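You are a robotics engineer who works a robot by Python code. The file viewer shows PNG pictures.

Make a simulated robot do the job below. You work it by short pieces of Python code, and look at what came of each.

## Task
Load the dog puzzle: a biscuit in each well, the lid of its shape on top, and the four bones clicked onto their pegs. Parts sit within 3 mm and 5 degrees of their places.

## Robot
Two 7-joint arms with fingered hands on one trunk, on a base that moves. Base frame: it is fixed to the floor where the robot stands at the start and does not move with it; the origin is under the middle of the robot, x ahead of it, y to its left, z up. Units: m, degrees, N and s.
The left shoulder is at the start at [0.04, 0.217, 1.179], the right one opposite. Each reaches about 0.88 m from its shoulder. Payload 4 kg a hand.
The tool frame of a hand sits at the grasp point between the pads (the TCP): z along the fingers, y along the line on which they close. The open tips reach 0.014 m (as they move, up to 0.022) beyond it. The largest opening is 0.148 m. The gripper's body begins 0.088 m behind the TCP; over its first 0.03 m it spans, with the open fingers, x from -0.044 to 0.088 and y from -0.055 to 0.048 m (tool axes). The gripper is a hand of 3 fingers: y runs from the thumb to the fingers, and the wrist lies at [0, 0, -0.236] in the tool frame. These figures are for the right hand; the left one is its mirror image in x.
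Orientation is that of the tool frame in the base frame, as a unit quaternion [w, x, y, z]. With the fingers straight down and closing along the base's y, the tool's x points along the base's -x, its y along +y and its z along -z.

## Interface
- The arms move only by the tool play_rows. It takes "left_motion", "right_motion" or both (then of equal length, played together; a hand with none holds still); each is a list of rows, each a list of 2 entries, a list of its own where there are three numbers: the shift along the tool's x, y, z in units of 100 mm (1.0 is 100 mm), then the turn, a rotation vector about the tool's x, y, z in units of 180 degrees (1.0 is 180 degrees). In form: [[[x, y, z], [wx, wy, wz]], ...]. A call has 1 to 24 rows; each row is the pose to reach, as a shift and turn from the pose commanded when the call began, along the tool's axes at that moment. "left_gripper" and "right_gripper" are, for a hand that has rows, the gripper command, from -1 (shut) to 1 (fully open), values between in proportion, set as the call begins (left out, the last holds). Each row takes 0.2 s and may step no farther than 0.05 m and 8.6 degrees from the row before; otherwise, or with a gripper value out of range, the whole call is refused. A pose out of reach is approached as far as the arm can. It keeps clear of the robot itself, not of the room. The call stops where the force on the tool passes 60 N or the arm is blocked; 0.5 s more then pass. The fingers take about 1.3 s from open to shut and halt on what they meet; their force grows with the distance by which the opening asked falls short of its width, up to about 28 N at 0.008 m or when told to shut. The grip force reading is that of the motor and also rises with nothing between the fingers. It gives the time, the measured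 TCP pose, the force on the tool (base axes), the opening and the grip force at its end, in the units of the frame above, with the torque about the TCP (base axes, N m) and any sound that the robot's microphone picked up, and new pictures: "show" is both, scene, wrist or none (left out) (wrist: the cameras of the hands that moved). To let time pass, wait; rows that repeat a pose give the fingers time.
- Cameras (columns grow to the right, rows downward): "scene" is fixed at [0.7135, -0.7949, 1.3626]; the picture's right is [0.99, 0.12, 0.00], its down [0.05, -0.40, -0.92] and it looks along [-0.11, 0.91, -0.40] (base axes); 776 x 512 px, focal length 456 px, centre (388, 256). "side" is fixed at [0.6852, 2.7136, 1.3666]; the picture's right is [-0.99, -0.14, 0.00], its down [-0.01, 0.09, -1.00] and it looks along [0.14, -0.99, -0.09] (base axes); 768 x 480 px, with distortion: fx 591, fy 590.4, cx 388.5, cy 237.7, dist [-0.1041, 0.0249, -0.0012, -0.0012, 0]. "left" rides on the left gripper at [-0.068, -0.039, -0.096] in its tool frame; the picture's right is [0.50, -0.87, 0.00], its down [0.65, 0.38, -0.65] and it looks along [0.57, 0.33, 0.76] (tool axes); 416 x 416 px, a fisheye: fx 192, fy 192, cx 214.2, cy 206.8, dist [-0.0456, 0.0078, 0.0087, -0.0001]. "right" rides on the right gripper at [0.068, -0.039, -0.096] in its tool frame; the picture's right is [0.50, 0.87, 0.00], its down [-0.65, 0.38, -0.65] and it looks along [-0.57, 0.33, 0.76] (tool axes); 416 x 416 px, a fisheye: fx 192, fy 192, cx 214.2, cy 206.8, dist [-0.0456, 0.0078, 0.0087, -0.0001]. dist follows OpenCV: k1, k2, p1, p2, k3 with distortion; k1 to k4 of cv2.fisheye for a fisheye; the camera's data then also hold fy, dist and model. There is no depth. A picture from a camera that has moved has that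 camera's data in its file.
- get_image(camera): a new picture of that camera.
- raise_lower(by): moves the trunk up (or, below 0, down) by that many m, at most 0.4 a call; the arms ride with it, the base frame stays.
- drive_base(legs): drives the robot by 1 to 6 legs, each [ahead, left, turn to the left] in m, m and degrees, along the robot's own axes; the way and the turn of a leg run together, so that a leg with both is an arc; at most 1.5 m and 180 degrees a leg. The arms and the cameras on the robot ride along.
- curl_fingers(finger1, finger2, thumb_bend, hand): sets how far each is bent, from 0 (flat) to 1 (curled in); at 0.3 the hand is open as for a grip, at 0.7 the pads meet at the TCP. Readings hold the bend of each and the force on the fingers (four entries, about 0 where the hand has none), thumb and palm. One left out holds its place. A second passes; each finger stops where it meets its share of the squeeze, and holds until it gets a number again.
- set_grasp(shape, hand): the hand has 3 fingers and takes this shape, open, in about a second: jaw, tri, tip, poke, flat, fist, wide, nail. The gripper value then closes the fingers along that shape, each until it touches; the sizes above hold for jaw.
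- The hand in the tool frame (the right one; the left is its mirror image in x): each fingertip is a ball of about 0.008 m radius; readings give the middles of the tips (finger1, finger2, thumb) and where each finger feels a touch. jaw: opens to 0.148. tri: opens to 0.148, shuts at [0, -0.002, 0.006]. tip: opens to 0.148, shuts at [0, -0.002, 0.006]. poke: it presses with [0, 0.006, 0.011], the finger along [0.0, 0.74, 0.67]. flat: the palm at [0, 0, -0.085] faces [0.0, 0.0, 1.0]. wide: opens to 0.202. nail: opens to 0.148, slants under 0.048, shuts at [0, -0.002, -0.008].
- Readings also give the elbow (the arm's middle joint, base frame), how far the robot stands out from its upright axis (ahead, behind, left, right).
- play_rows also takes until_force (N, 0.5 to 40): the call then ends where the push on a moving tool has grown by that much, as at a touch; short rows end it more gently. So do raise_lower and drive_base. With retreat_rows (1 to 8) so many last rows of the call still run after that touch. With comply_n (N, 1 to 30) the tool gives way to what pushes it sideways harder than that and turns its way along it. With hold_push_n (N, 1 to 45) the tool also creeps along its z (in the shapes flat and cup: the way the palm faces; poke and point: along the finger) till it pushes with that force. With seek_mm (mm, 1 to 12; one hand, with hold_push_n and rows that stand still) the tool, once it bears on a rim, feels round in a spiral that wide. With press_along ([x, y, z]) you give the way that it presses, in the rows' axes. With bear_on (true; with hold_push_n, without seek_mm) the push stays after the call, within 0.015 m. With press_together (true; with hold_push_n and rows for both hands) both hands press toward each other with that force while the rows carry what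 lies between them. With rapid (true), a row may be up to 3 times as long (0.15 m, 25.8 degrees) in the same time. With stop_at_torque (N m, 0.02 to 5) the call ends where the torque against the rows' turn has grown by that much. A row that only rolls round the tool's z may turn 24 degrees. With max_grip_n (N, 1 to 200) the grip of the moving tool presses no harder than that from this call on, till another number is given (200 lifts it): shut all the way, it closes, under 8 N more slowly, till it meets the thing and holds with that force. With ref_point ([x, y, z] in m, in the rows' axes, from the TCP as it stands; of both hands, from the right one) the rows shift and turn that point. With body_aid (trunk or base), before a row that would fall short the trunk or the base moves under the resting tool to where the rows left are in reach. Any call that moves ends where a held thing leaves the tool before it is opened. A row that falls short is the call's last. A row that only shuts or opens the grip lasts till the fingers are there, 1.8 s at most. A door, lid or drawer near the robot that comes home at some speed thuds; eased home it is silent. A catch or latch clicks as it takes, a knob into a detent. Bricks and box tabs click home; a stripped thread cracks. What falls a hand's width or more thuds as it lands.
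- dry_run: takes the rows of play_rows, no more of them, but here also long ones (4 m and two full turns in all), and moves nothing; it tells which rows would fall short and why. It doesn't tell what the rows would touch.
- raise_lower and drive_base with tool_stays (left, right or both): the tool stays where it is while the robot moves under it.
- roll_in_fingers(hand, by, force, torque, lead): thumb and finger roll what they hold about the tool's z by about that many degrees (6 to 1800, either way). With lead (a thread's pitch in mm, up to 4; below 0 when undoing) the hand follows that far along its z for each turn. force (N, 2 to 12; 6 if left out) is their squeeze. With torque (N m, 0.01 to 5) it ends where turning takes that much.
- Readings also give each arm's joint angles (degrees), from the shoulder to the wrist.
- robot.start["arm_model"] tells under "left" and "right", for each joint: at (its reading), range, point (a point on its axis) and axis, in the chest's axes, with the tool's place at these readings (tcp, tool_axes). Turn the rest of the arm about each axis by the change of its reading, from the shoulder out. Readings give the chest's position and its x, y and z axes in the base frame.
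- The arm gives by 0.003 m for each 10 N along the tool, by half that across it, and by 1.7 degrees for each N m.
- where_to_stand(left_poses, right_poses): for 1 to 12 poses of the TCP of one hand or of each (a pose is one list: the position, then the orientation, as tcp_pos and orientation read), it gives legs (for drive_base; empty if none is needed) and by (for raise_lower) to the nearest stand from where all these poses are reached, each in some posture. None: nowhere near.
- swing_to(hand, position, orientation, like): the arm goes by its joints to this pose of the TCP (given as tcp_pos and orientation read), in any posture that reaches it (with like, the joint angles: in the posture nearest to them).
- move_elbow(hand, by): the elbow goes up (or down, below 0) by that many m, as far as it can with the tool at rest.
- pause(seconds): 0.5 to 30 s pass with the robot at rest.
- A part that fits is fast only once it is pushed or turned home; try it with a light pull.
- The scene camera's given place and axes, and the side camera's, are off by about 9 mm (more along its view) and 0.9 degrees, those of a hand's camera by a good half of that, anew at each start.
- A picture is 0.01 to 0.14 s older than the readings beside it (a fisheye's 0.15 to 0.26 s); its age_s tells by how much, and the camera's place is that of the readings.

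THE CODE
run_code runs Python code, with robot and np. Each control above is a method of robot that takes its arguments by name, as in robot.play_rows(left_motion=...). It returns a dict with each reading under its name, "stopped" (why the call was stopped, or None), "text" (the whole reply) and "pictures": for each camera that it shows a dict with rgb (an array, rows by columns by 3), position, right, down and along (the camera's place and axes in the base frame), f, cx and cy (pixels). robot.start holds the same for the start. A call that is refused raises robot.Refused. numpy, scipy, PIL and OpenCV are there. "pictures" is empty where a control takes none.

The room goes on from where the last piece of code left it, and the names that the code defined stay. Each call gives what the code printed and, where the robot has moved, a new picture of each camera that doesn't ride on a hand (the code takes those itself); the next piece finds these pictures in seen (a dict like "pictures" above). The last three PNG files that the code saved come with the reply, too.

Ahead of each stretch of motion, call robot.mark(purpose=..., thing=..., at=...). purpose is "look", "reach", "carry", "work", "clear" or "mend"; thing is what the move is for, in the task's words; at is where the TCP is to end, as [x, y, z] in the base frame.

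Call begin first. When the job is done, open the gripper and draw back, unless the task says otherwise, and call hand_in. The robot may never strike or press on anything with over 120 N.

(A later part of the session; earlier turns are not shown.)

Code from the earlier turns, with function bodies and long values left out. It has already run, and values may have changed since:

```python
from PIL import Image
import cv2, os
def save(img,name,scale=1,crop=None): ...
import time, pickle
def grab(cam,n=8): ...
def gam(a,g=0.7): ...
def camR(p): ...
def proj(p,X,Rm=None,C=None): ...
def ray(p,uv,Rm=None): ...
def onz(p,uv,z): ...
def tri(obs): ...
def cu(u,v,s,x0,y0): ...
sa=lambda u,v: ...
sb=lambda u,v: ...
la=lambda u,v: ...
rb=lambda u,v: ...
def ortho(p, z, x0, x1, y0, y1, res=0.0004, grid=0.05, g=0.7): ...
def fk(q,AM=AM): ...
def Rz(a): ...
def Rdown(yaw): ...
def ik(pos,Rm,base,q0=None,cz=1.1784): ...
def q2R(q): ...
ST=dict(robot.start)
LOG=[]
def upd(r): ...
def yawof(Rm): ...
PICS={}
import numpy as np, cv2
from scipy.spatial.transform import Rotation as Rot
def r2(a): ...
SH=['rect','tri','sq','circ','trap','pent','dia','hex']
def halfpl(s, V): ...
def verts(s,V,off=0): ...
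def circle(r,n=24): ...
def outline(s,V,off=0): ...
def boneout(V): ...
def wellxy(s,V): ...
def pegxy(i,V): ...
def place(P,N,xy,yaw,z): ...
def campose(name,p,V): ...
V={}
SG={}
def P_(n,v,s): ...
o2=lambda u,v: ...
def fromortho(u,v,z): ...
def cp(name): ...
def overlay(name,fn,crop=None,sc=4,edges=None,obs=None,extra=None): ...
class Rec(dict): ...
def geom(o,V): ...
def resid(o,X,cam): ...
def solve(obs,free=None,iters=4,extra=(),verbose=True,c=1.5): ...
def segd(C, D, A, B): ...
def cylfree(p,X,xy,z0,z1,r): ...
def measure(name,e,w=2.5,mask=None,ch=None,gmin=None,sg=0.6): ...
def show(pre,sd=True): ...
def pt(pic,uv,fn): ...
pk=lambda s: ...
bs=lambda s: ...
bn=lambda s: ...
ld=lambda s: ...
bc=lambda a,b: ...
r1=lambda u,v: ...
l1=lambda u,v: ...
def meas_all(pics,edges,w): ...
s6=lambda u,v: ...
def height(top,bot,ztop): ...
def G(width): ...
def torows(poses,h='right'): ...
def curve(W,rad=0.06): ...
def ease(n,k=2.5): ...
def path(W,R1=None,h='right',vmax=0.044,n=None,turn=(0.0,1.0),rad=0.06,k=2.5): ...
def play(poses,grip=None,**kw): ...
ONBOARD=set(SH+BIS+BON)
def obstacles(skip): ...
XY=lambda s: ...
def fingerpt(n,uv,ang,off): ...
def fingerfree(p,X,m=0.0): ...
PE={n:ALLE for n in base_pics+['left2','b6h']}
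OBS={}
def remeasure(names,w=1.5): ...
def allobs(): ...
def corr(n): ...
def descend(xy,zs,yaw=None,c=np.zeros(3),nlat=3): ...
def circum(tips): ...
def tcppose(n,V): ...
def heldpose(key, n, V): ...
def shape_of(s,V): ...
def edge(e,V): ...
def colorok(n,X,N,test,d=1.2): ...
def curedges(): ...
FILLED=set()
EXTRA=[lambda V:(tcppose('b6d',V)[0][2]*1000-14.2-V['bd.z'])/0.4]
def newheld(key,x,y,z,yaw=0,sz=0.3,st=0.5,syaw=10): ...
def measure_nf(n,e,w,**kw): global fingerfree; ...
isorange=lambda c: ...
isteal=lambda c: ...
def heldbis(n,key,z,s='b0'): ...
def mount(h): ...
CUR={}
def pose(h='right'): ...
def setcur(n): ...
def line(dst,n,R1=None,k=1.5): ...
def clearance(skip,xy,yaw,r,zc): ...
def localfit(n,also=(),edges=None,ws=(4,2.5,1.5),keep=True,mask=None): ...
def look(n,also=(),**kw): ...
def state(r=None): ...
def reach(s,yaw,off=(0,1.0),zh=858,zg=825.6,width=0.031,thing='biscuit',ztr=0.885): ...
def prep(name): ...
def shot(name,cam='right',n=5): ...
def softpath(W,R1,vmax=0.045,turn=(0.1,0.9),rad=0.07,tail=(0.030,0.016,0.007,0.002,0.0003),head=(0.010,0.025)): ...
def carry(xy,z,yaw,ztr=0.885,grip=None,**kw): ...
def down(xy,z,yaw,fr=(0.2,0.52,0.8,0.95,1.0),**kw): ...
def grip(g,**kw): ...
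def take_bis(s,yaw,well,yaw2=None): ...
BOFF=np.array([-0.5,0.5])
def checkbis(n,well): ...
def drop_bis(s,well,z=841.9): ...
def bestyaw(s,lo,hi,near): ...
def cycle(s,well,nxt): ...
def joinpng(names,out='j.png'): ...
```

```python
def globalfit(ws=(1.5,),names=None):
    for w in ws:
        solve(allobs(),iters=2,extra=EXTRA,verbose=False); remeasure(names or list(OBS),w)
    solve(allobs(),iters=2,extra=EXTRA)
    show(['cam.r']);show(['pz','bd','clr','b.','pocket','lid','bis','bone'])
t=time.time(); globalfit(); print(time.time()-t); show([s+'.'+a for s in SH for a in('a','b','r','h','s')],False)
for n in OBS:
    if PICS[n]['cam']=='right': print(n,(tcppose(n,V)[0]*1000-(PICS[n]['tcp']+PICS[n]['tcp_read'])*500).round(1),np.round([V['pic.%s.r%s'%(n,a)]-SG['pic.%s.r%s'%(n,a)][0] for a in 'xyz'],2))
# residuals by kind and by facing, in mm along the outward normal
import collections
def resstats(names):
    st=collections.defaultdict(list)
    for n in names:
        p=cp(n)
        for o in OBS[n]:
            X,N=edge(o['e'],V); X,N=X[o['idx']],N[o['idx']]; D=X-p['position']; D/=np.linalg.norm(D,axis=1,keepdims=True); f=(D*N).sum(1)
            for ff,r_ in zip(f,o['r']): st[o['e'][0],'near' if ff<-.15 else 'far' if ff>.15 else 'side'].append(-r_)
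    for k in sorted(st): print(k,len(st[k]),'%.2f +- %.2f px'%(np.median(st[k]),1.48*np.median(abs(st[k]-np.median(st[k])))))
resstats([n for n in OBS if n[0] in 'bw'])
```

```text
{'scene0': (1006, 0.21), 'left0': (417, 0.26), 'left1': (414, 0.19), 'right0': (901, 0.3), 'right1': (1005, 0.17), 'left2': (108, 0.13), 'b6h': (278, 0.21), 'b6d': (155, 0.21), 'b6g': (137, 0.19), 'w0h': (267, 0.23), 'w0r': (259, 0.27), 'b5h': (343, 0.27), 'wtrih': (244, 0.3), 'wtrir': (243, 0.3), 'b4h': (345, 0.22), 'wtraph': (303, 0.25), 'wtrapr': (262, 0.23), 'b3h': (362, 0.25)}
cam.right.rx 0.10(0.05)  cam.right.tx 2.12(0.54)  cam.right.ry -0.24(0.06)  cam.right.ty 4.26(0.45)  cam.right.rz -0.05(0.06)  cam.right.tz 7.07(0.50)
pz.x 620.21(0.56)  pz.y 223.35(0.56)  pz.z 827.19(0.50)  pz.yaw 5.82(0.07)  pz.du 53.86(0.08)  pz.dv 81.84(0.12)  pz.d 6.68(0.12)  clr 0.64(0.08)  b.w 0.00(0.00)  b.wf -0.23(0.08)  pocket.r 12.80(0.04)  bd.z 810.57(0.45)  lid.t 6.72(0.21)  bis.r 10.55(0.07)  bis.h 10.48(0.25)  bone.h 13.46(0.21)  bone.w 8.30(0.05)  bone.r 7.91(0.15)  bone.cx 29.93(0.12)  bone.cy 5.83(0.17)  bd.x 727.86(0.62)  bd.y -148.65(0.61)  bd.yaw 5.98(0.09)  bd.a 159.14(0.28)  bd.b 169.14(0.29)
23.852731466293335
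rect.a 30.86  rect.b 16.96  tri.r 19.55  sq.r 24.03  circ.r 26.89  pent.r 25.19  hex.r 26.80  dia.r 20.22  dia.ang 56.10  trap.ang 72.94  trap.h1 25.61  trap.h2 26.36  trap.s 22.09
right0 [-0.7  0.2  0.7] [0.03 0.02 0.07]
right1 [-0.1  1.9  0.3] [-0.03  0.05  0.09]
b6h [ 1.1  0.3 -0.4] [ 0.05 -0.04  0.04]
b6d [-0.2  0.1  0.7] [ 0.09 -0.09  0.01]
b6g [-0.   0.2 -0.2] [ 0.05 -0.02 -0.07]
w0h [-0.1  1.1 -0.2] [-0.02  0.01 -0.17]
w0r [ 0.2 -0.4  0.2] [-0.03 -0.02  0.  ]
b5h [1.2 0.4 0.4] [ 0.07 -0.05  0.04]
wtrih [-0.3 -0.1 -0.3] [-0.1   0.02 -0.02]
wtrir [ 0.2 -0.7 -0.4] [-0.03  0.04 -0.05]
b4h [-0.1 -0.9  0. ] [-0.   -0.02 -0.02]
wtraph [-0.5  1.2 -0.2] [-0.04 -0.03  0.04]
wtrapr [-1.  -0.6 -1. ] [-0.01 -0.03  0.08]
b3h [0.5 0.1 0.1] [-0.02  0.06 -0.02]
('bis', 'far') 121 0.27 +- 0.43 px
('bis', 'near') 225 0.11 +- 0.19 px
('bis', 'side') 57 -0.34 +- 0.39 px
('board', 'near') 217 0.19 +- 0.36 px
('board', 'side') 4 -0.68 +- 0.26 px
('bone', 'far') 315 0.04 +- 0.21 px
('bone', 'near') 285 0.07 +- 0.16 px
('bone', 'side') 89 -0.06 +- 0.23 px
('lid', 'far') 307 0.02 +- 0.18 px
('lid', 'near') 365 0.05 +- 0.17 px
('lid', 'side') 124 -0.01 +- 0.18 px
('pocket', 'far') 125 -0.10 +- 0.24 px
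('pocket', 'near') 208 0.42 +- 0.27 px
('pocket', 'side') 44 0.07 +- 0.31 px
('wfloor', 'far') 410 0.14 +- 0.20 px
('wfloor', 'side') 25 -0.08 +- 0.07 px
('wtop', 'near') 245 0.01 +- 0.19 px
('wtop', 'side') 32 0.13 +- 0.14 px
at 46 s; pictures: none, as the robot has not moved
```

```python
SG['lid.t']=(6,1.5); SG['bis.h']=(10,1.0); SG['bone.h']=(14,1.5)
for n in('wtrih','wtraph','b4h','b3h'):
    for a in 'xy': SG['pic.%s.t%s'%(n,a)]=(SG['pic.%s.t%s'%(n,a)][0],1.3)
solve(allobs(),iters=2,extra=EXTRA,verbose=False); show(['pz','bd.z','clr','lid','bis','bone.h']); setcur('b3h')
def curve(W,rad=0.06,last=.55):
    W=[np.array(w,float) for w in W]; W=[w for i,w in enumerate(W) if i==0 or np.linalg.norm(w-W[i-1])>1e-5]; out=[W[0]]
    for i in range(1,len(W)-1):
        a,b,c=W[i-1:i+2]; la,lc=np.linalg.norm(b-a),np.linalg.norm(c-b)
        ra=min(rad,la*(.5 if i>1 else .7)); rc=min(rad,lc*(.5 if i<len(W)-2 else last))
        A=b+(a-b)*ra/la; C=b+(c-b)*rc/lc
        out+=[(1-t)**2*A+2*t*(1-t)*b+t*t*C for t in np.linspace(0,1,15)]
    out.append(W[-1]); out=np.array(out); s=np.r_[0,np.cumsum(np.linalg.norm(np.diff(out,axis=0),axis=1))]
    return out,s
TAIL=(0.036,0.024,0.014,0.008,0.004,0.0015,0.0003)
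def carry(xy,z,yaw,ztr=0.885,grip=None,tail=TAIL,**kw):
    p0,R0=pose(); xy=np.array(xy)/1000
    return play(softpath([[p0[0],p0[1],ztr],[*xy,ztr],[*xy,z/1000]],Rdown(yaw),vmax=0.048,tail=tail),grip,**kw)
def cycle(s,well,nxt):
    yaw=round(yawof(pose()[1])/5)*5.
    take_bis(s,yaw,well); ob=PICS['w'+well+'h']; c,rr=circum(ob['tips']); d=heldpose('h'+s,'w'+well+'h',V)[0][:2]*1000-wellxy(well,V)
    if not(14<rr<19.5) or np.hypot(*d)>6 or np.hypot(V['h'+s+'.x']+c[0],V['h'+s+'.y']-c[1]-.9)>3: print('CHECK the grip'); return False
    if not drop_bis(s,well,843.8): print('CHECK the well'); return False
    if nxt:
        reach(nxt,bestyaw(nxt,15,135,yaw)); look(nxt+'h',[nxt]); show([nxt]); overlay(nxt+'h','c.png',(110,90,320,290),3,edges=curedges())
    return True
print(cycle('b3','pent','b7')); joinpng([n for n in['a.png','b.png','c.png'] if os.path.exists(n)])
```

```text
pz.x 620.15(0.59)  pz.y 223.32(0.59)  pz.z 827.81(0.51)  pz.yaw 5.84(0.08)  pz.du 53.87(0.09)  pz.dv 81.84(0.13)  pz.d 6.69(0.12)  clr 0.63(0.08)  bd.z 810.29(0.45)  lid.t 7.67(0.28)  bis.r 10.56(0.07)  bis.h 11.36(0.31)  bone.h 14.31(0.28)
t 47.7 [ 754.8 -154.7  826. ] yaw 39.8 F [-0.2, 1.5, 0.1] w 0.0304 ff [0.1, 0.0, 0.0] tips [[20.6, 12.0, 6.1], [-20.2, 12.3, 6.2], [0.2, -23.6, 6.1]] q7 74.5 
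t 48.8 [ 755.6 -154.4  825.3] yaw 39.8 F [-0.2, 0.1, 0.5] w 0.0182 ff [6.9, 6.9, 6.7] tips [[15.0, 7.2, 5.8], [-13.5, 7.2, 6.1], [0.0, -16.5, 6.2]] q7 74.6 
    right_mean force [0.06, -0.21, 0.24]
    right_touch [[0.01, 0.006, 0.0067], [-0.009, 0.0058, 0.0056], [0.0002, -0.0104, 0.0064]]
t 52.8 [674.4 188.2 851.7] yaw 40.1 F [0.2, -0.1, 0.7] w 0.0181 ff [7.3, 7.7, 7.0] tips [[15.0, 7.2, 5.8], [-13.5, 7.2, 6.1], [0.0, -16.5, 6.2]] q7 107.5 
    right_touch [[0.0105, 0.0059, 0.006], [-0.0084, 0.0048, 0.0059], [0.0002, -0.0104, 0.0066]]
wpenth fit [675.5 188.9 852.5] yaw 40.32 sd [np.float64(0.09), np.float64(0.1), np.float64(0.14)] pic [676.1 189.7 853.6] n 199 rms 0.36
held [np.float64(-0.8), np.float64(0.35), np.float64(-2.68)] by tips [-0.75  0.52] n 17
biscuit-well [-3.2  0.6]
t 53.8 [680.2 186.7 843.4] yaw 40.1 F [0.4, -0.5, -0.1] w 0.0181 ff [7.3, 7.5, 7.0] tips [[15.0, 7.2, 5.8], [-13.5, 7.2, 6.1], [0.0, -16.5, 6.2]] q7 106.9 
    right_touch [[0.0101, 0.0055, 0.0062], [-0.0084, 0.0048, 0.007], [-0.0002, -0.0109, 0.0061]]
t 55.1 [680.5 186.7 843.4] yaw 40.1 F [-0.2, 0.1, -0.3] w 0.0304 ff [0.0, 0.1, 0.0] tips [[19.8, 10.3, 5.6], [-20.4, 11.5, 5.6], [0.7, -23.2, 5.7]] q7 106.9 
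    right_mean force [-0.05, 0.01, -0.18]
wpentr fit [679.7 186.6 844.1] yaw 40.28 sd [np.float64(0.08), np.float64(0.1), np.float64(0.13)] pic [678.9 186.6 844.8] n 192 rms 0.34
orange inside 368 outside 0 mm2
yaw 70 clearance 7.6
t 59.7 [ 869.5 -268.   856. ] yaw 69.8 F [0.2, 0.2, 0.3] w 0.0304 ff [0.0, 0.0, 0.0] tips [[19.8, 10.3, 5.6], [-20.4, 11.5, 5.6], [0.7, -23.2, 5.7]] q7 8.8 
b7h fit [ 871.7 -266.9  856.8] yaw 69.83 sd [np.float64(0.18), np.float64(0.18), np.float64(0.28)] pic [ 870.7 -267.4  857.3] n 199 rms 0.27
b7.x 869.83(0.22)  b7.y -266.80(0.21)
True
at 60 s; pictures: scene, side, j.png
```

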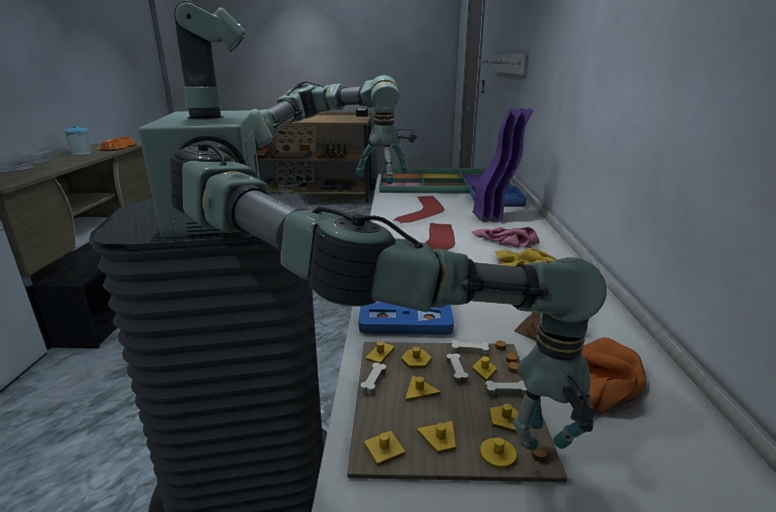

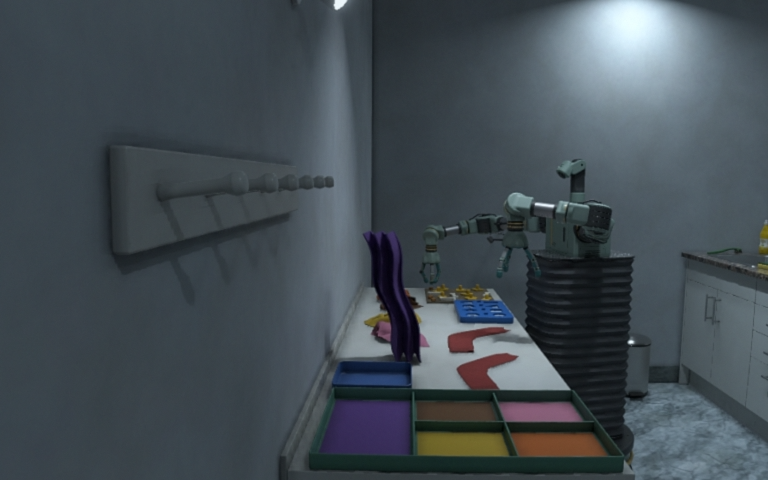

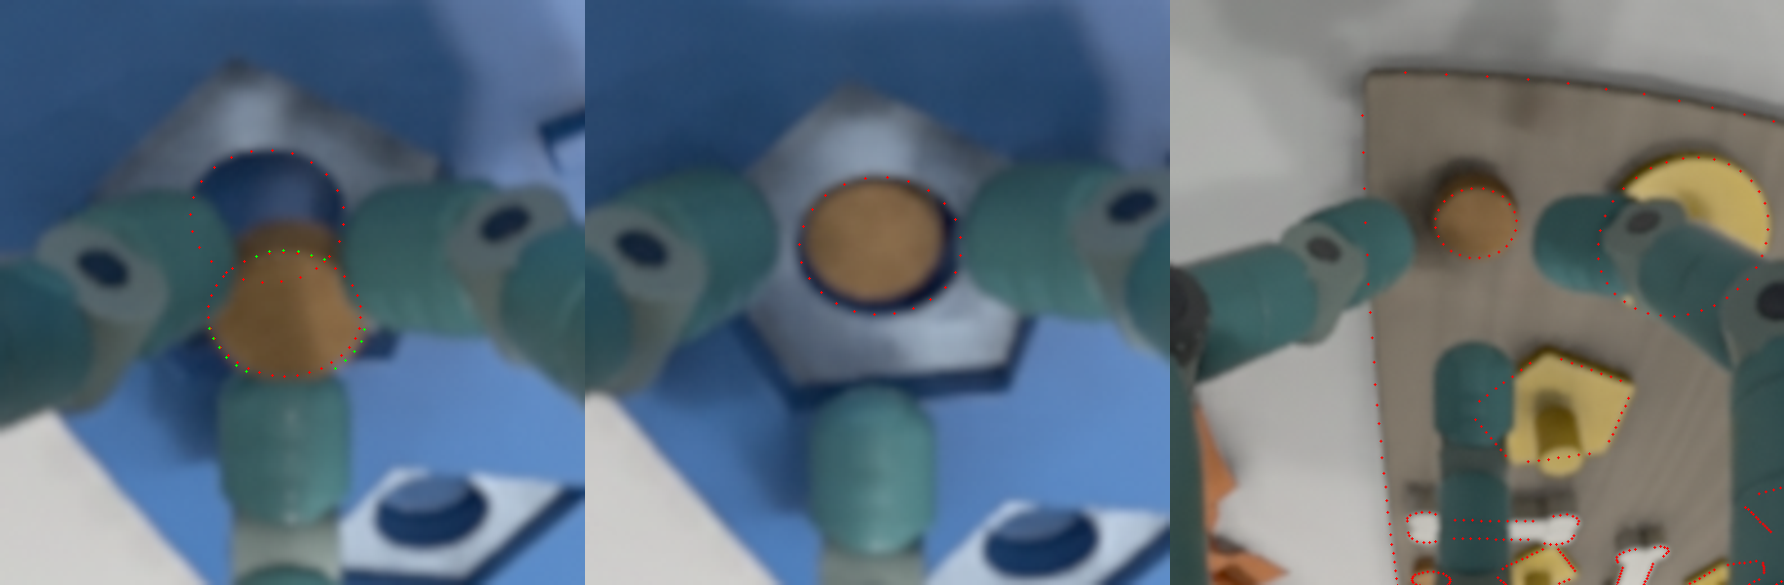

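```python
def drop_bis(s,well,z=843.8):
    n='w'+well+'h'; o=heldpose('h'+s,n,V)[0]; p0,R0=pose(); yaw=round(yawof(R0),1)
    d=wellxy(well,V)-XY(s); d/=np.linalg.norm(d)
    xy=p0[:2]*1000+wellxy(well,V)-o[:2]*1000; print('want',xy.round(1))
    down(xy+1.5*d,z,yaw,fr=(0.4,0.85,1.0))
    robot.mark(purpose='clear',thing='biscuit',at=[*map(float,xy/1000),z/1000]); grip(G(0.031)); FILLED.add(well)
    n='w'+well+'r'; look(n); overlay(n,'b.png',(150,120,280,250),4.5,edges=[('pocket',well)]); return checkbis(n,well)
for s in('b0','b1','b2'): print(s,[int(clearance(s,XY(s),y,23.5,V['bd.z']+8)) for y in range(0,120,10)])
print(cycle('b7','dia',None)); joinpng([n for n in['a.png','b.png'] if os.path.exists(n)])
```

```text
b0 [3, 0, -1, -3, -6, -7, -6, -3, -2, 1, 6, 7]
b1 [-4, -5, -8, -5, 0, 3, 3, 0, -1, -3, -7, -6]
b2 [7, 4, 0, -3, -7, -6, -4, -5, -8, -5, 0, 3]
t 61.1 [ 868.8 -266.8  826. ] yaw 69.7 F [0.8, -0.1, 0.9] w 0.0304 ff [0.0, 0.0, 0.0] tips [[19.8, 10.3, 5.6], [-20.4, 11.5, 5.6], [0.7, -23.2, 5.7]] q7 10.2 
t 62.2 [ 868.7 -267.3  826. ] yaw 69.8 F [-0.5, -0.1, 0.0] w 0.0184 ff [6.5, 6.5, 6.1] tips [[15.2, 8.3, 6.1], [-14.0, 7.6, 5.8], [0.1, -17.1, 6.7]] q7 10.2 
    right_mean force [-0.15, -0.09, 0.24]
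    right_touch [[0.0103, 0.0057, 0.0059], [-0.0096, 0.0065, 0.0054], [0.0, -0.0106, 0.0057]]
t 67.3 [669.1 269.7 852.4] yaw 70.2 F [0.3, -0.8, 1.3] w 0.0185 ff [6.7, 6.4, 7.2] tips [[15.2, 8.3, 6.1], [-14.0, 7.6, 5.8], [0.3, -16.8, 4.9]] q7 79.3 
    right_touch [[0.0103, 0.0056, 0.0058], [-0.0083, 0.0061, 0.0068], [0.0002, -0.0112, 0.0059]]
wdiah fit [668.1 271.2 853.3] yaw 70.24 sd [np.float64(0.12), np.float64(0.11), np.float64(0.18)] pic [668.7 269.9 852.9] n 116 rms 0.33
held [np.float64(-0.71), np.float64(0.44), np.float64(-2.87)] by tips [-0.79  0.78] n 18
biscuit-well [-2.2  1.2]
want [670.2 270. ]
t 68.2 [669.5 270.1 844.5] yaw 70.2 F [-0.1, 1.0, 0.1] w 0.0188 ff [7.4, 7.0, 7.2] tips [[14.7, 8.0, 4.9], [-14.0, 7.6, 5.8], [0.3, -16.8, 4.9]] q7 79.2 
    right_touch [[0.0102, 0.0063, 0.0055], [-0.0093, 0.0053, 0.0057], [0.0004, -0.0114, 0.0059]]
t 69.4 [669.6 270.3 844.1] yaw 70.2 F [-0.2, 0.1, -1.0] w 0.0311 ff [0.0, 0.0, 0.0] tips [[20.2, 11.7, 6.2], [-21.0, 12.1, 5.9], [0.1, -23.0, 6.4]] q7 79.1 
    right_mean force [0.05, -0.09, 0.01]
wdiar fit [670.2 270.5 843.9] yaw 70.25 sd [np.float64(0.1), np.float64(0.1), np.float64(0.16)] pic [671.3 270.4 845.2] n 114 rms 0.36
orange inside 362 outside 0 mm2
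True
at 69 s; pictures: scene, side, j.png
```

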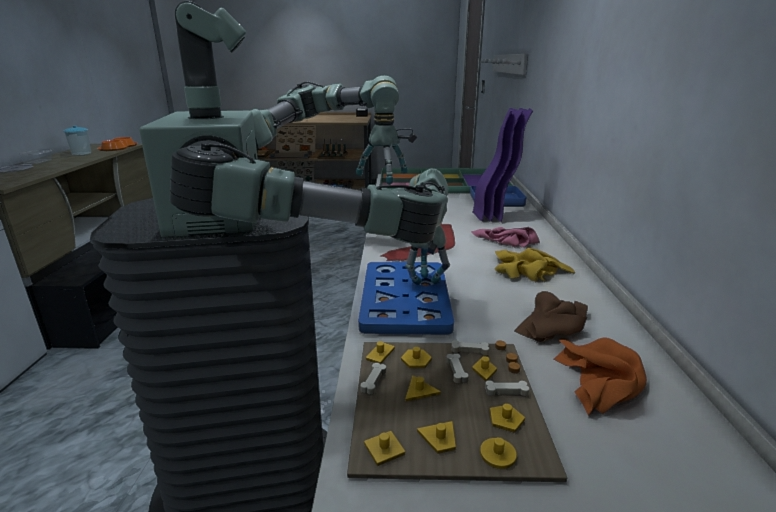

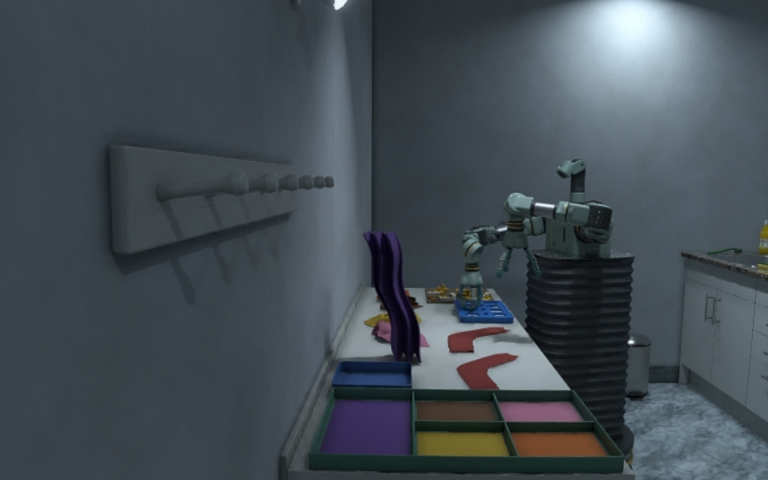

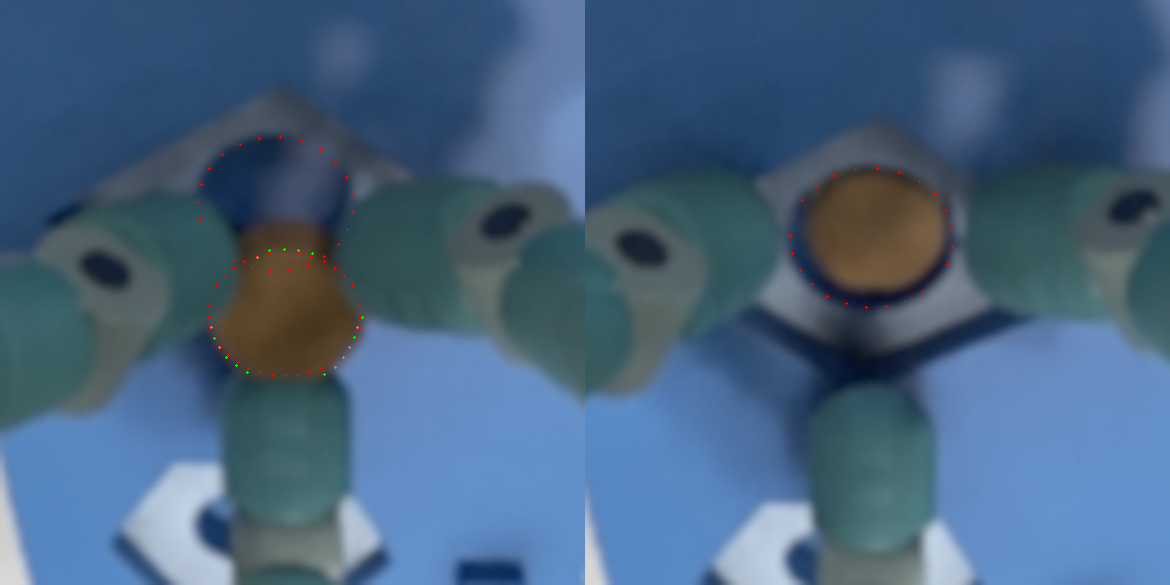

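```python
reach('b0',105); look('b0h',['b0','b1']); show(['b0','b1'])
print('clearance',clearance('b0',XY('b0')-r2(105)@[0,1],105,23.5,V['bd.z']+8))
def bestyaw(s,lo,hi,near):
    ys=np.arange(lo,hi+1,5); c=np.array([clearance(s,XY(s)-r2(y)@[0,.5],y,23.5,V['bd.z']+8) for y in ys]); sc=np.minimum(c,7)-0.04*abs(ys-near); i=sc.argmax(); print('yaw',ys[i],'clearance %.1f'%c[i]); return float(ys[i])
print(cycle('b0','hex','b2')); joinpng([n for n in['a.png','b.png','c.png'] if os.path.exists(n)])
```

```text
t 72.6 [839.2  16.5 858.7] yaw 104.7 F [0.6, -0.7, 0.1] w 0.0309 ff [0.1, 0.0, 0.1] tips [[20.2, 11.7, 6.2], [-21.0, 12.1, 5.9], [0.1, -23.0, 6.4]] q7 12.2 
b0h fit [840.3  18.2 857.6] yaw 104.66 sd [np.float64(0.16), np.float64(0.16), np.float64(0.22)] pic [839.   16.5 857.7] n 267 rms 0.36
b0.x 839.59(0.28)  b0.y 17.31(0.27)  b1.x 857.16(0.27)  b1.y -26.29(0.27)
clearance 9.178376153408148
t 73.9 [838.8  14.2 826.4] yaw 105.2 F [-0.1, -0.8, 0.3] w 0.0309 ff [0.0, 0.0, 0.0] tips [[20.2, 11.7, 6.2], [-21.0, 12.1, 5.9], [0.1, -23.0, 6.4]] q7 12.1 
t 75.3 [838.8  13.9 826.3] yaw 105.2 F [-0.3, -0.4, 0.8] w 0.0191 ff [6.3, 6.6, 6.9] tips [[14.5, 8.4, 5.8], [-14.0, 8.1, 4.9], [0.2, -16.5, 6.0]] q7 12.1 
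    right_mean force [-0.05, -0.03, 0.07]
    right_touch [[0.0115, 0.0053, 0.0065], [-0.0086, 0.0056, 0.0059], [0.0006, -0.0115, 0.0057]]
t 76.5 [836.   20.4 855.8] yaw 105.1 F [-0.2, 0.2, -0.4] w 0.0043 ff [0.1, 0.1, 0.0] tips [[9.8, 5.0, 6.1], [-9.0, 4.4, 5.9], [0.0, -10.3, 6.4]] q7 12.6 STOP stopped in row 4 (right hand): the held thing left the tool; the commanded pose is now the measured one
whexh fit [835.5  20.7 855.6] yaw 105.08 sd [np.float64(0.3), np.float64(0.34), np.float64(0.43)] pic [835.8  20.1 855.7] n 34 rms 0.30
no edges
held [-0.55, 1.04, -3.2] by tips [-0.55  1.04] n 0
biscuit-well [ 173.3 -331.1]
CHECK the grip
False
at 76 s; pictures: scene, side, j.png
```

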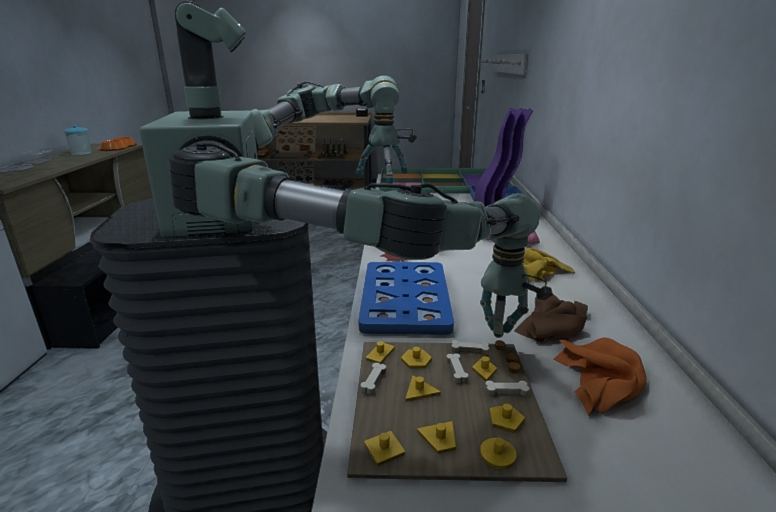

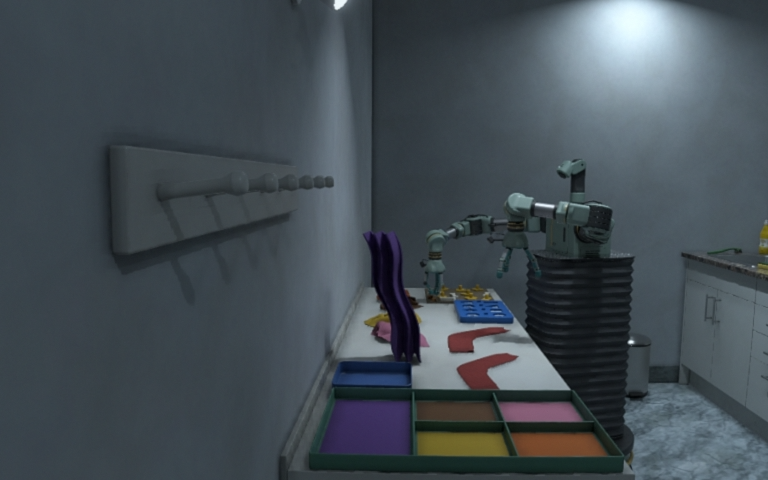

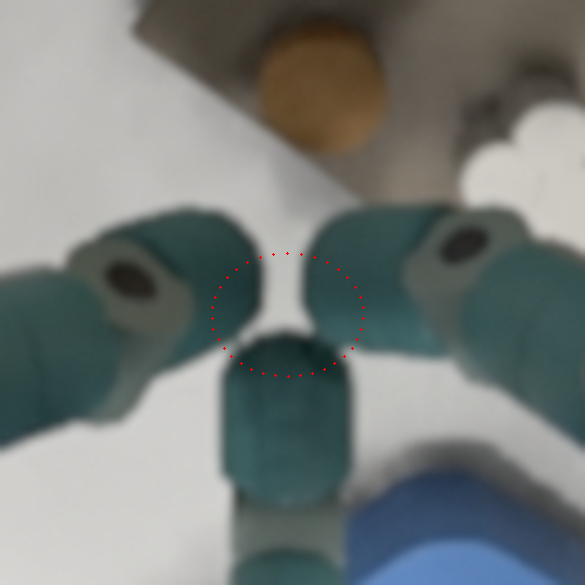

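```python
del OBS['whexh'],PE['whexh']
ONBOARD.add('b0'); print(LOG[-1]['text'][:1500])
shot('m0'); prep('m0'); shot('scene3','scene',3); prep('scene3')
i1=overlay('m0',None,(90,20,340,270),3,edges=curedges()); i2=overlay('scene3',None,(440,315,540,400),8.83,edges=curedges())
Image.fromarray(np.hstack([np.array(i1),np.array(i2)[:750]])).save('a.png'); print(PICS['m0']['tcp'],PICS['m0']['age_s'])
```

```text
time_s: 76.5
left_tcp_pos: [0.5192, 0.5805, 1.0397]
left_orientation: [-0.001, -0.158, 0.987, 0.0]
left_ft_force: [0.6, 0.6, -0.1]
left_moment: [0.0, -0.04, 0.03]
left_width: 0.1481
left_gripper_force: 0.1
left_shape: jaw
left_bend: [0.3, 0.3, 0.3]
left_finger forces: [0.1, 0.0, 0.0, 0.1, 0.0, 0.0]
left_fingertips: [[-0.0708, 0.0407, 0.0062], [0.0702, 0.0412, 0.0056], [0.0, -0.0814, 0.0063]]
left_joint angles: [111.1, 62.1, -100.5, 102.9, -118.4, 117.9, -89.2]
left_elbow: [0.2483, 0.6546, 1.2451]
right_tcp_pos: [0.836, 0.0204, 0.8558]
right_orientation: [0.004, 0.794, -0.608, 0.0]
right_ft_force: [-0.2, 0.2, -0.4]
right_moment: [0.03, 0.0, 0.0]
right_width: 0.0043
right_gripper_force: 0.0
right_shape: jaw
right_bend: [0.68, 0.69, 0.69]
right_finger forces: [0.1, 0.1, 0.0, 0.0, 0.0, 0.0]
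right_fingertips: [[0.0098, 0.005, 0.0061], [-0.009, 0.0044, 0.0059], [0.0, -0.0103, 0.0064]]
right_joint angles: [85.0, 36.0, -97.1, 74.1, -120.0, 95.2, 12.6]
right_elbow: [0.6574, -0.191, 1.1461]
right joints allow a turn about the tool's z of: [180.0, -190.0]
trunk travel left (down, up): [-0.349, 0.157]
robot x, y, heading: [0.1909, 0.0903, 17.8]
stands out: [0.645, 0.276, 0.597, 0.479]
chest position: [0.2006, 0.0891, 1.1769]
chest axes: [[0.9508, 0.3097, -0.0049], [-0.3097, 0.9508, -0.0001], [0.0046, 0.0016, 1.0]]
stopped in row 4 (right hand): the held thing left the tool; the commanded pose is now the measured one
[0.8358 0.0201 0.8557] 0.23
at 76 s; pictures: a.png
```

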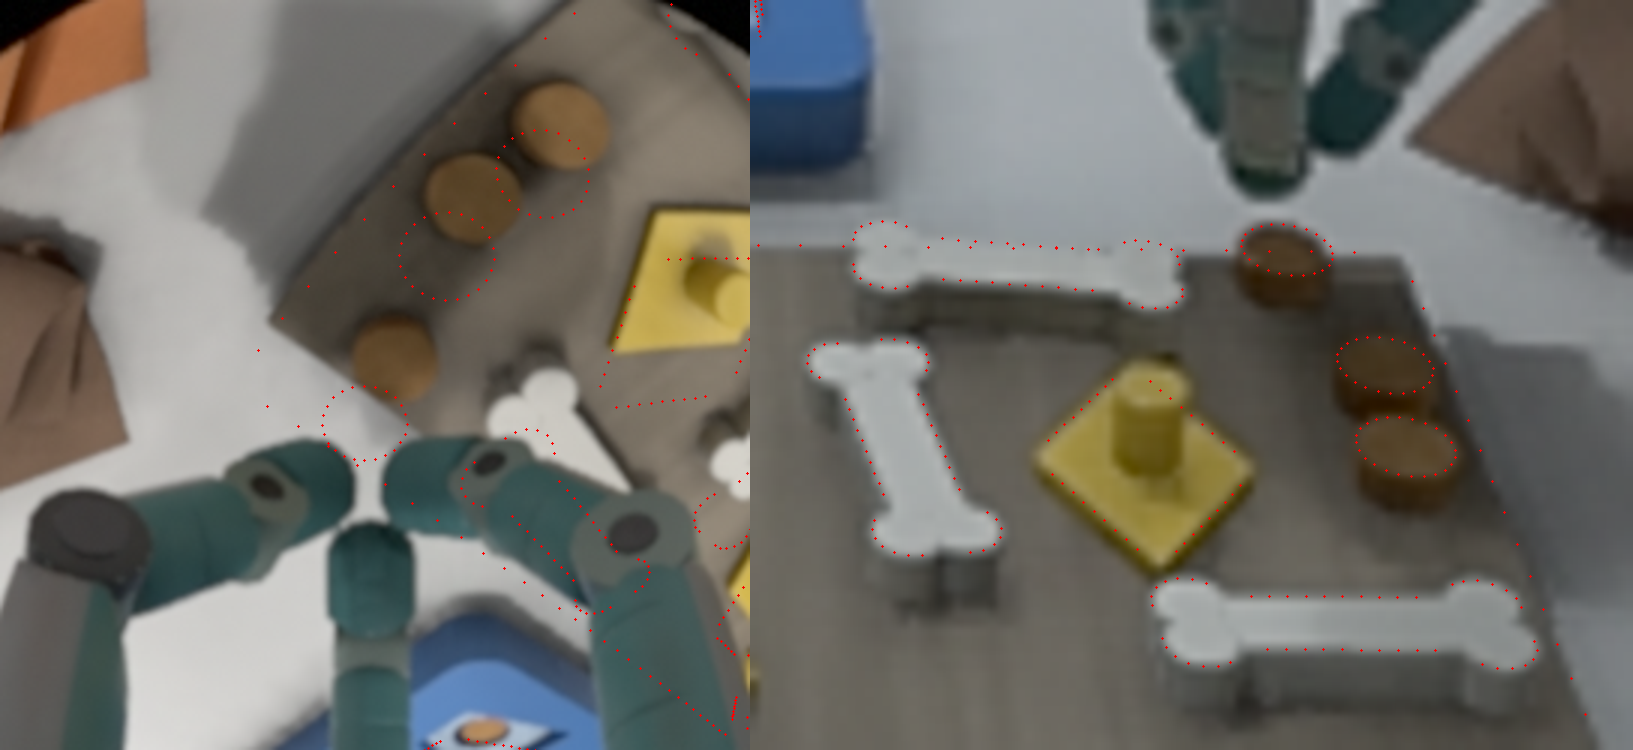

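```python
p=cp('scene3'); (T,Rt),tips=p['both']['right']; ex=[]
for X in T+tips@Rt.T:
    d=X-p['position']; d/=np.linalg.norm(d); a=np.cross(d,[0,0,1]); a/=np.linalg.norm(a); b=np.cross(d,a)
    ex+=[X+0.008*(a*np.cos(t)+b*np.sin(t)) for t in np.linspace(0,6.28,20)]
overlay('scene3','a.png',(465,295,545,375),8,edges=curedges(),extra=np.array(ex))
sv={k:V[k] for k in V}
o=[measure('scene3',('bis',s),2) for s in('b0','b1','b2')]; o0=[measure('scene0',('bis',s),2) for s in('b0','b1','b2')]
for ob in(o,o0):
    for x in ob:
        if x: s=x['e'][1]; solve([x],free=lambda k:k.startswith(s+'.'),verbose=False); print(x['pic'],s,XY(s),len(x['idx'])); V.update(sv)
print([(l['time_s'],l['right_tcp_pos'],l.get('right_touch')) for l in LOG[-3:]])
```

```text
scene3 b0 [838.2524  17.6438] 16
scene3 b1 [857.5397 -26.2443] 23
scene3 b2 [858.3548 -56.3057] 24
scene0 b0 [838.6465  17.157 ] 18
scene0 b1 [857.0764 -25.9983] 24
scene0 b2 [857.9347 -56.1062] 24
[(73.9, [0.8388, 0.0142, 0.8264], None), (75.3, [0.8388, 0.0139, 0.8263], [[0.0115, 0.0053, 0.0065], [-0.0086, 0.0056, 0.0059], [0.0006, -0.0115, 0.0057]]), (76.5, [0.836, 0.0204, 0.8558], None)]
at 76 s; pictures: a.png
```

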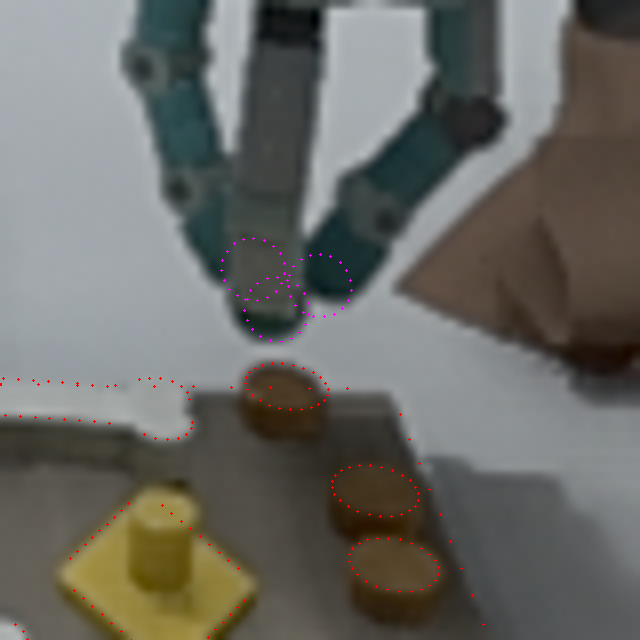

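```python
V['b0.x']+=-0.4; V['b0.y']+=0.5
for n in OBS: OBS[n]=[o for o in OBS[n] if o['e']!=('bis','b0')]; PE[n]=[e for e in PE[n] if e!=('bis','b0')]
CUR.clear()
xy=XY('b0')-r2(105)@[-0.6,0.5]
robot.mark(purpose='mend',thing='biscuit',at=[*map(float,xy/1000),0.8253])
down(xy,825.8,105,fr=(0.08,0.28,0.56,0.82,0.96,1.0),grip=G(0.031))
look('b0d',['b0']); show(['b0']); print('off in hand',(r2(-105)@(XY('b0')-pose()[0][:2]*1000)).round(2))
overlay('b0d','a.png',(110,90,320,290),3,edges=curedges())
```

```text
t 78.2 [840.   16.4 824. ] yaw 105.3 F [0.9, -0.2, -0.2] w 0.0312 ff [0.1, 0.1, 0.1] tips [[21.2, 11.6, 6.3], [-20.3, 10.5, 6.0], [-0.6, -22.7, 5.9]] q7 12.8 
b0d fit [841.7  19.5 826.2] yaw 105.18 sd [np.float64(0.18), np.float64(0.12), np.float64(0.22)] pic [840.9  17.5 826. ] n 163 rms 0.35
b0.x 838.83(0.35)  b0.y 18.21(0.35)
off in hand [-0.49  3.07]
at 78 s; pictures: scene, side, a.png
```

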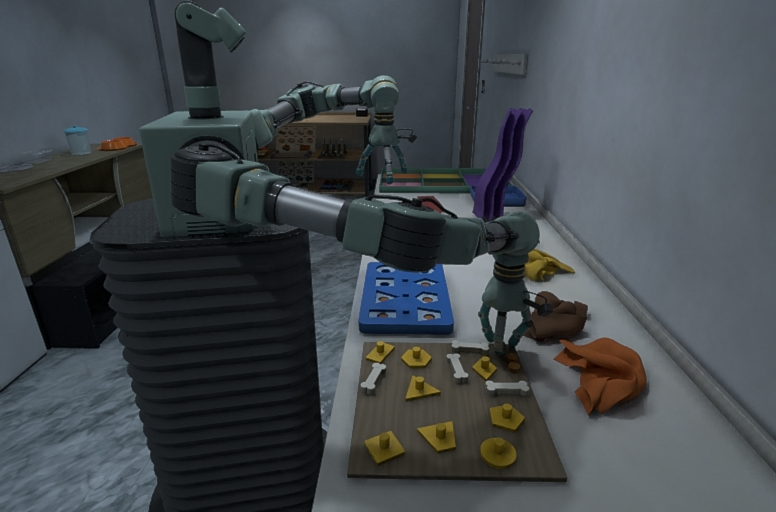

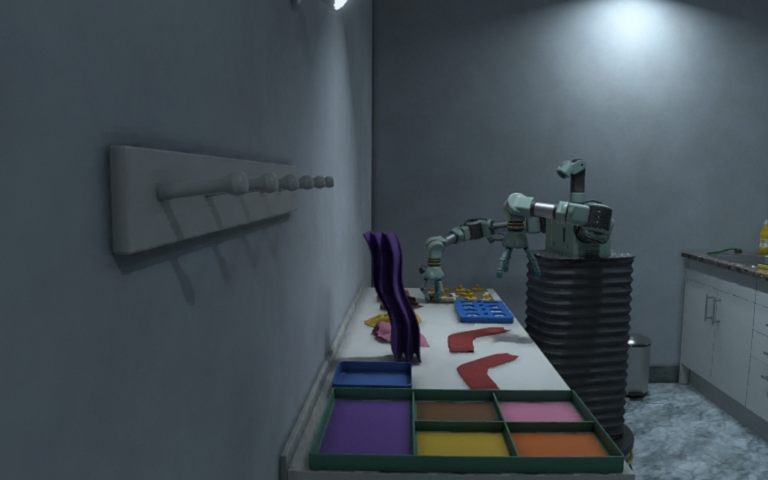

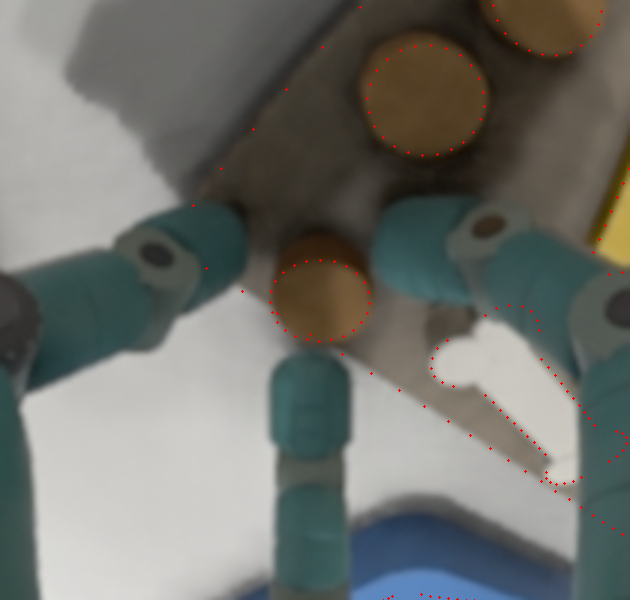

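```python
for n in('wpenth','wdiah','b7h','b0h'):
    for a in 'xy': SG['pic.%s.t%s'%(n,a)]=(SG['pic.%s.t%s'%(n,a)][0],1.1)
globalfit()
for n in OBS:
    if PICS[n]['cam']=='right': print(n,round(yawof(PICS[n]['Rt'])),(tcppose(n,V)[0]*1000).round(1),(tcppose(n,V)[0]*1000-(PICS[n]['tcp']+PICS[n]['tcp_read'])*500).round(1),np.round([V['pic.%s.r%s'%(n,a)]-SG['pic.%s.r%s'%(n,a)][0] for a in 'xyz'],2))
setcur('b0d'); print('off in hand',(r2(-105)@(XY('b0')-pose()[0][:2]*1000)).round(2))
for s,w in(('b4','trap'),('b3','pent'),('b7','dia')): heldbis('w'+w+'h','h'+s,-3.2)
```

```text
{'scene0': (995, 0.2), 'left0': (417, 0.24), 'left1': (414, 0.19), 'right0': (901, 0.3), 'right1': (984, 0.17), 'left2': (108, 0.13), 'b6h': (281, 0.21), 'b6d': (157, 0.21), 'b6g': (136, 0.18), 'w0h': (259, 0.24), 'w0r': (251, 0.28), 'b5h': (357, 0.23), 'wtrih': (246, 0.32), 'wtrir': (242, 0.32), 'b4h': (337, 0.2), 'wtraph': (286, 0.27), 'wtrapr': (248, 0.23), 'b3h': (360, 0.19), 'wpenth': (200, 0.3), 'wpentr': (194, 0.27), 'b7h': (204, 0.22), 'wdiah': (117, 0.22), 'wdiar': (118, 0.18), 'b0h': (258, 0.27), 'b0d': (176, 0.23)}
cam.right.rx 0.12(0.04)  cam.right.tx 1.34(0.40)  cam.right.ry -0.29(0.05)  cam.right.ty 4.43(0.38)  cam.right.rz -0.02(0.05)  cam.right.tz 5.98(0.44)
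pz.x 620.87(0.38)  pz.y 222.50(0.39)  pz.z 827.84(0.46)  pz.yaw 5.72(0.06)  pz.du 53.96(0.07)  pz.dv 81.89(0.11)  pz.d 6.54(0.10)  clr 0.57(0.07)  b.w 0.00(0.00)  b.wf -0.20(0.07)  pocket.r 12.80(0.04)  bd.z 810.34(0.43)  lid.t 7.91(0.23)  bis.r 10.70(0.06)  bis.h 11.68(0.25)  bone.h 14.49(0.23)  bone.w 8.29(0.05)  bone.r 7.87(0.13)  bone.cx 29.93(0.11)  bone.cy 5.89(0.15)  bd.x 728.37(0.48)  bd.y -149.98(0.46)  bd.yaw 5.90(0.08)  bd.a 159.76(0.24)  bd.b 169.63(0.25)
right0 0 [ 404.4 -202.2 1081.2] [-0.6  0.3  0.7] [0.06 0.02 0.06]
right1 18 [ 643.8   20.6 1080.5] [0.  1.8 0.4] [0.   0.07 0.05]
b6h 18 [ 589.6 -216.6  863.4] [ 0.9  0.3 -0.4] [ 0.04 -0.03  0.04]
b6d 18 [ 590.9 -218.2  824.9] [-0.4  0.1  0.7] [ 0.09 -0.13  0.02]
b6g 18 [ 590.7 -218.1  825. ] [-0.2  0.2 -0.2] [ 0.05 -0.03 -0.06]
w0h 18 [581.5  93.9 850.4] [ 0.   1.2 -0.1] [-0.02  0.03 -0.2 ]
w0r 18 [581.3  91.3 842.6] [ 0.3 -0.3  0.2] [-0.04  0.   -0.03]
b5h 45 [ 644.  -221.8  858.9] [0.6 0.1 0.4] [0.09 0.01 0.04]
wtrih 45 [571.3 175.2 851.2] [-0.5 -0.1 -0.3] [-0.09  0.03 -0.08]
wtrir 45 [571.5 176.9 841.9] [-0.  -0.8 -0.5] [-0.02  0.05 -0.1 ]
b4h 20 [ 768.3 -193.6  857.9] [-0.4 -1.1 -0.1] [ 0.04 -0.02 -0.03]
wtraph 20 [686.  108.1 852.1] [-0.4  1.2 -0.2] [-0.04 -0.03 -0.  ]
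wtrapr 20 [688.1 105.  842.5] [-0.9 -0.7 -1. ] [-0.   -0.03  0.04]
b3h 40 [ 758.1 -153.4  856.9] [-0.  -0.2 -0.1] [ 0.01  0.07 -0.03]
wpenth 40 [675.6 188.7 852.6] [ 0.4 -0.3 -0.1] [-0.12 -0.13  0.09]
wpentr 40 [679.8 186.4 844.1] [ 0.1 -0.3 -0.1] [-0.08 -0.07  0.09]
b7h 70 [ 870.7 -267.7  856.9] [ 0.6 -0.   0.2] [0.1  0.06 0.05]
wdiah 70 [668.  270.7 853.2] [-0.9  1.   0.5] [-0.02 -0.04  0.01]
wdiar 70 [670.2 269.9 843.8] [-0.3 -0.5 -0.9] [-0.06 -0.04 -0.01]
b0h 105 [839.6  16.9 857.6] [ 0.5  0.4 -0.6] [-0.01  0.02  0.01]
b0d 105 [840.8  18.1 826.1] [0.4 1.2 1.1] [-0.05  0.08  0.02]
off in hand [-0.44  2.09]
held [np.float64(-1.34), np.float64(-0.24), np.float64(-2.6)] by tips [-1.33  0.4 ] n 17
held [np.float64(-0.66), np.float64(0.18), np.float64(-2.55)] by tips [-0.75  0.52] n 16
held [np.float64(-0.5), np.float64(-0.36), np.float64(-3.03)] by tips [-0.79  0.78] n 18
at 78 s; pictures: none, as the robot has not moved
```

```python
BOFF=np.array([-0.8,0.0])
def grip_at(xy,z,yaw,g=-1,**kw):
    dst=np.r_[np.array(xy)/1000,z/1000]; r=play([(dst,Rdown(yaw))]*2+[(dst,Rdown(yaw))]*kw.pop('more',0),g,**kw); CUR.update(t=ST['time_s'],p=dst,R=Rdown(yaw)); return r
def carry(xy,z,yaw,ztr=0.885,grip=None,tail=TAIL,head=(0.010,0.025),**kw):
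    p0,R0=pose(); xy=np.array(xy)/1000
    return play(softpath([[p0[0],p0[1],ztr],[*xy,ztr],[*xy,z/1000]],Rdown(yaw),vmax=0.048,tail=tail,head=head),grip,**kw)
def carry_bis(s,yaw,well):
    ONBOARD.discard(s); xy=wellxy(well,V)-r2(yaw)@BOFF
    robot.mark(purpose='carry',thing='biscuit',at=[*map(float,xy/1000),0.844])
    r=carry(xy,853,yaw,head=(0.005,0.012,0.028))
    if r['stopped']: return False
    n='w'+well+'h'; look(n)
    o,ob=heldbis(n,'h'+s,-3.0); d=o[:2]*1000-wellxy(well,V); print('biscuit-well',d.round(1))
    overlay(n,'a.png',(150,120,280,250),4.5,edges=[('held',('h'+s,'b0',n)),('pocket',well)],obs=[ob] if ob else None)
    return ob is not None and np.hypot(*d)<6 and np.hypot(V['h'+s+'.x'],V['h'+s+'.y'])<3.5
for k in [k for k in V if k.startswith('pic.whexh')]: del V[k]
grip_at(XY('b0')-r2(105)@BOFF,825.3,105,max_grip_n=7,more=2)
print(carry_bis('b0',105,'hex'))
```

```text
t 79.5 [837.8  17.2 824.2] yaw 104.6 F [0.3, 0.2, 0.2] w 0.0191 ff [5.8, 5.5, 6.0] tips [[15.4, 9.5, 4.6], [-15.6, 8.1, 5.7], [0.3, -15.8, 4.8]] q7 13.6 
    right_mean force [0.47, -0.04, 0.71]
    right_touch [[0.0103, 0.0064, 0.0051], [-0.0099, 0.0064, 0.0049], [0.0008, -0.0103, 0.0068]]
t 83.4 [662.1 350.5 851.8] yaw 104.7 F [0.0, -0.4, -0.1] w 0.0193 ff [6.1, 5.9, 5.6] tips [[14.6, 8.5, 5.9], [-15.3, 8.6, 5.2], [0.3, -15.8, 4.8]] q7 42.9 
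    right_touch [[0.0102, 0.0066, 0.0057], [-0.009, 0.006, 0.0055], [0.0003, -0.0101, 0.0056]]
whexh fit [663.  351.7 852.5] yaw 104.66 sd [np.float64(0.19), np.float64(0.11), np.float64(0.3)] pic [663.5 352.  851.5] n 119 rms 0.28
held [np.float64(1.62), np.float64(2.36), np.float64(-3.09)] by tips [0.38 1.86] n 23
biscuit-well [-2.   2.6]
True
at 83 s; pictures: scene, side, a.png
```

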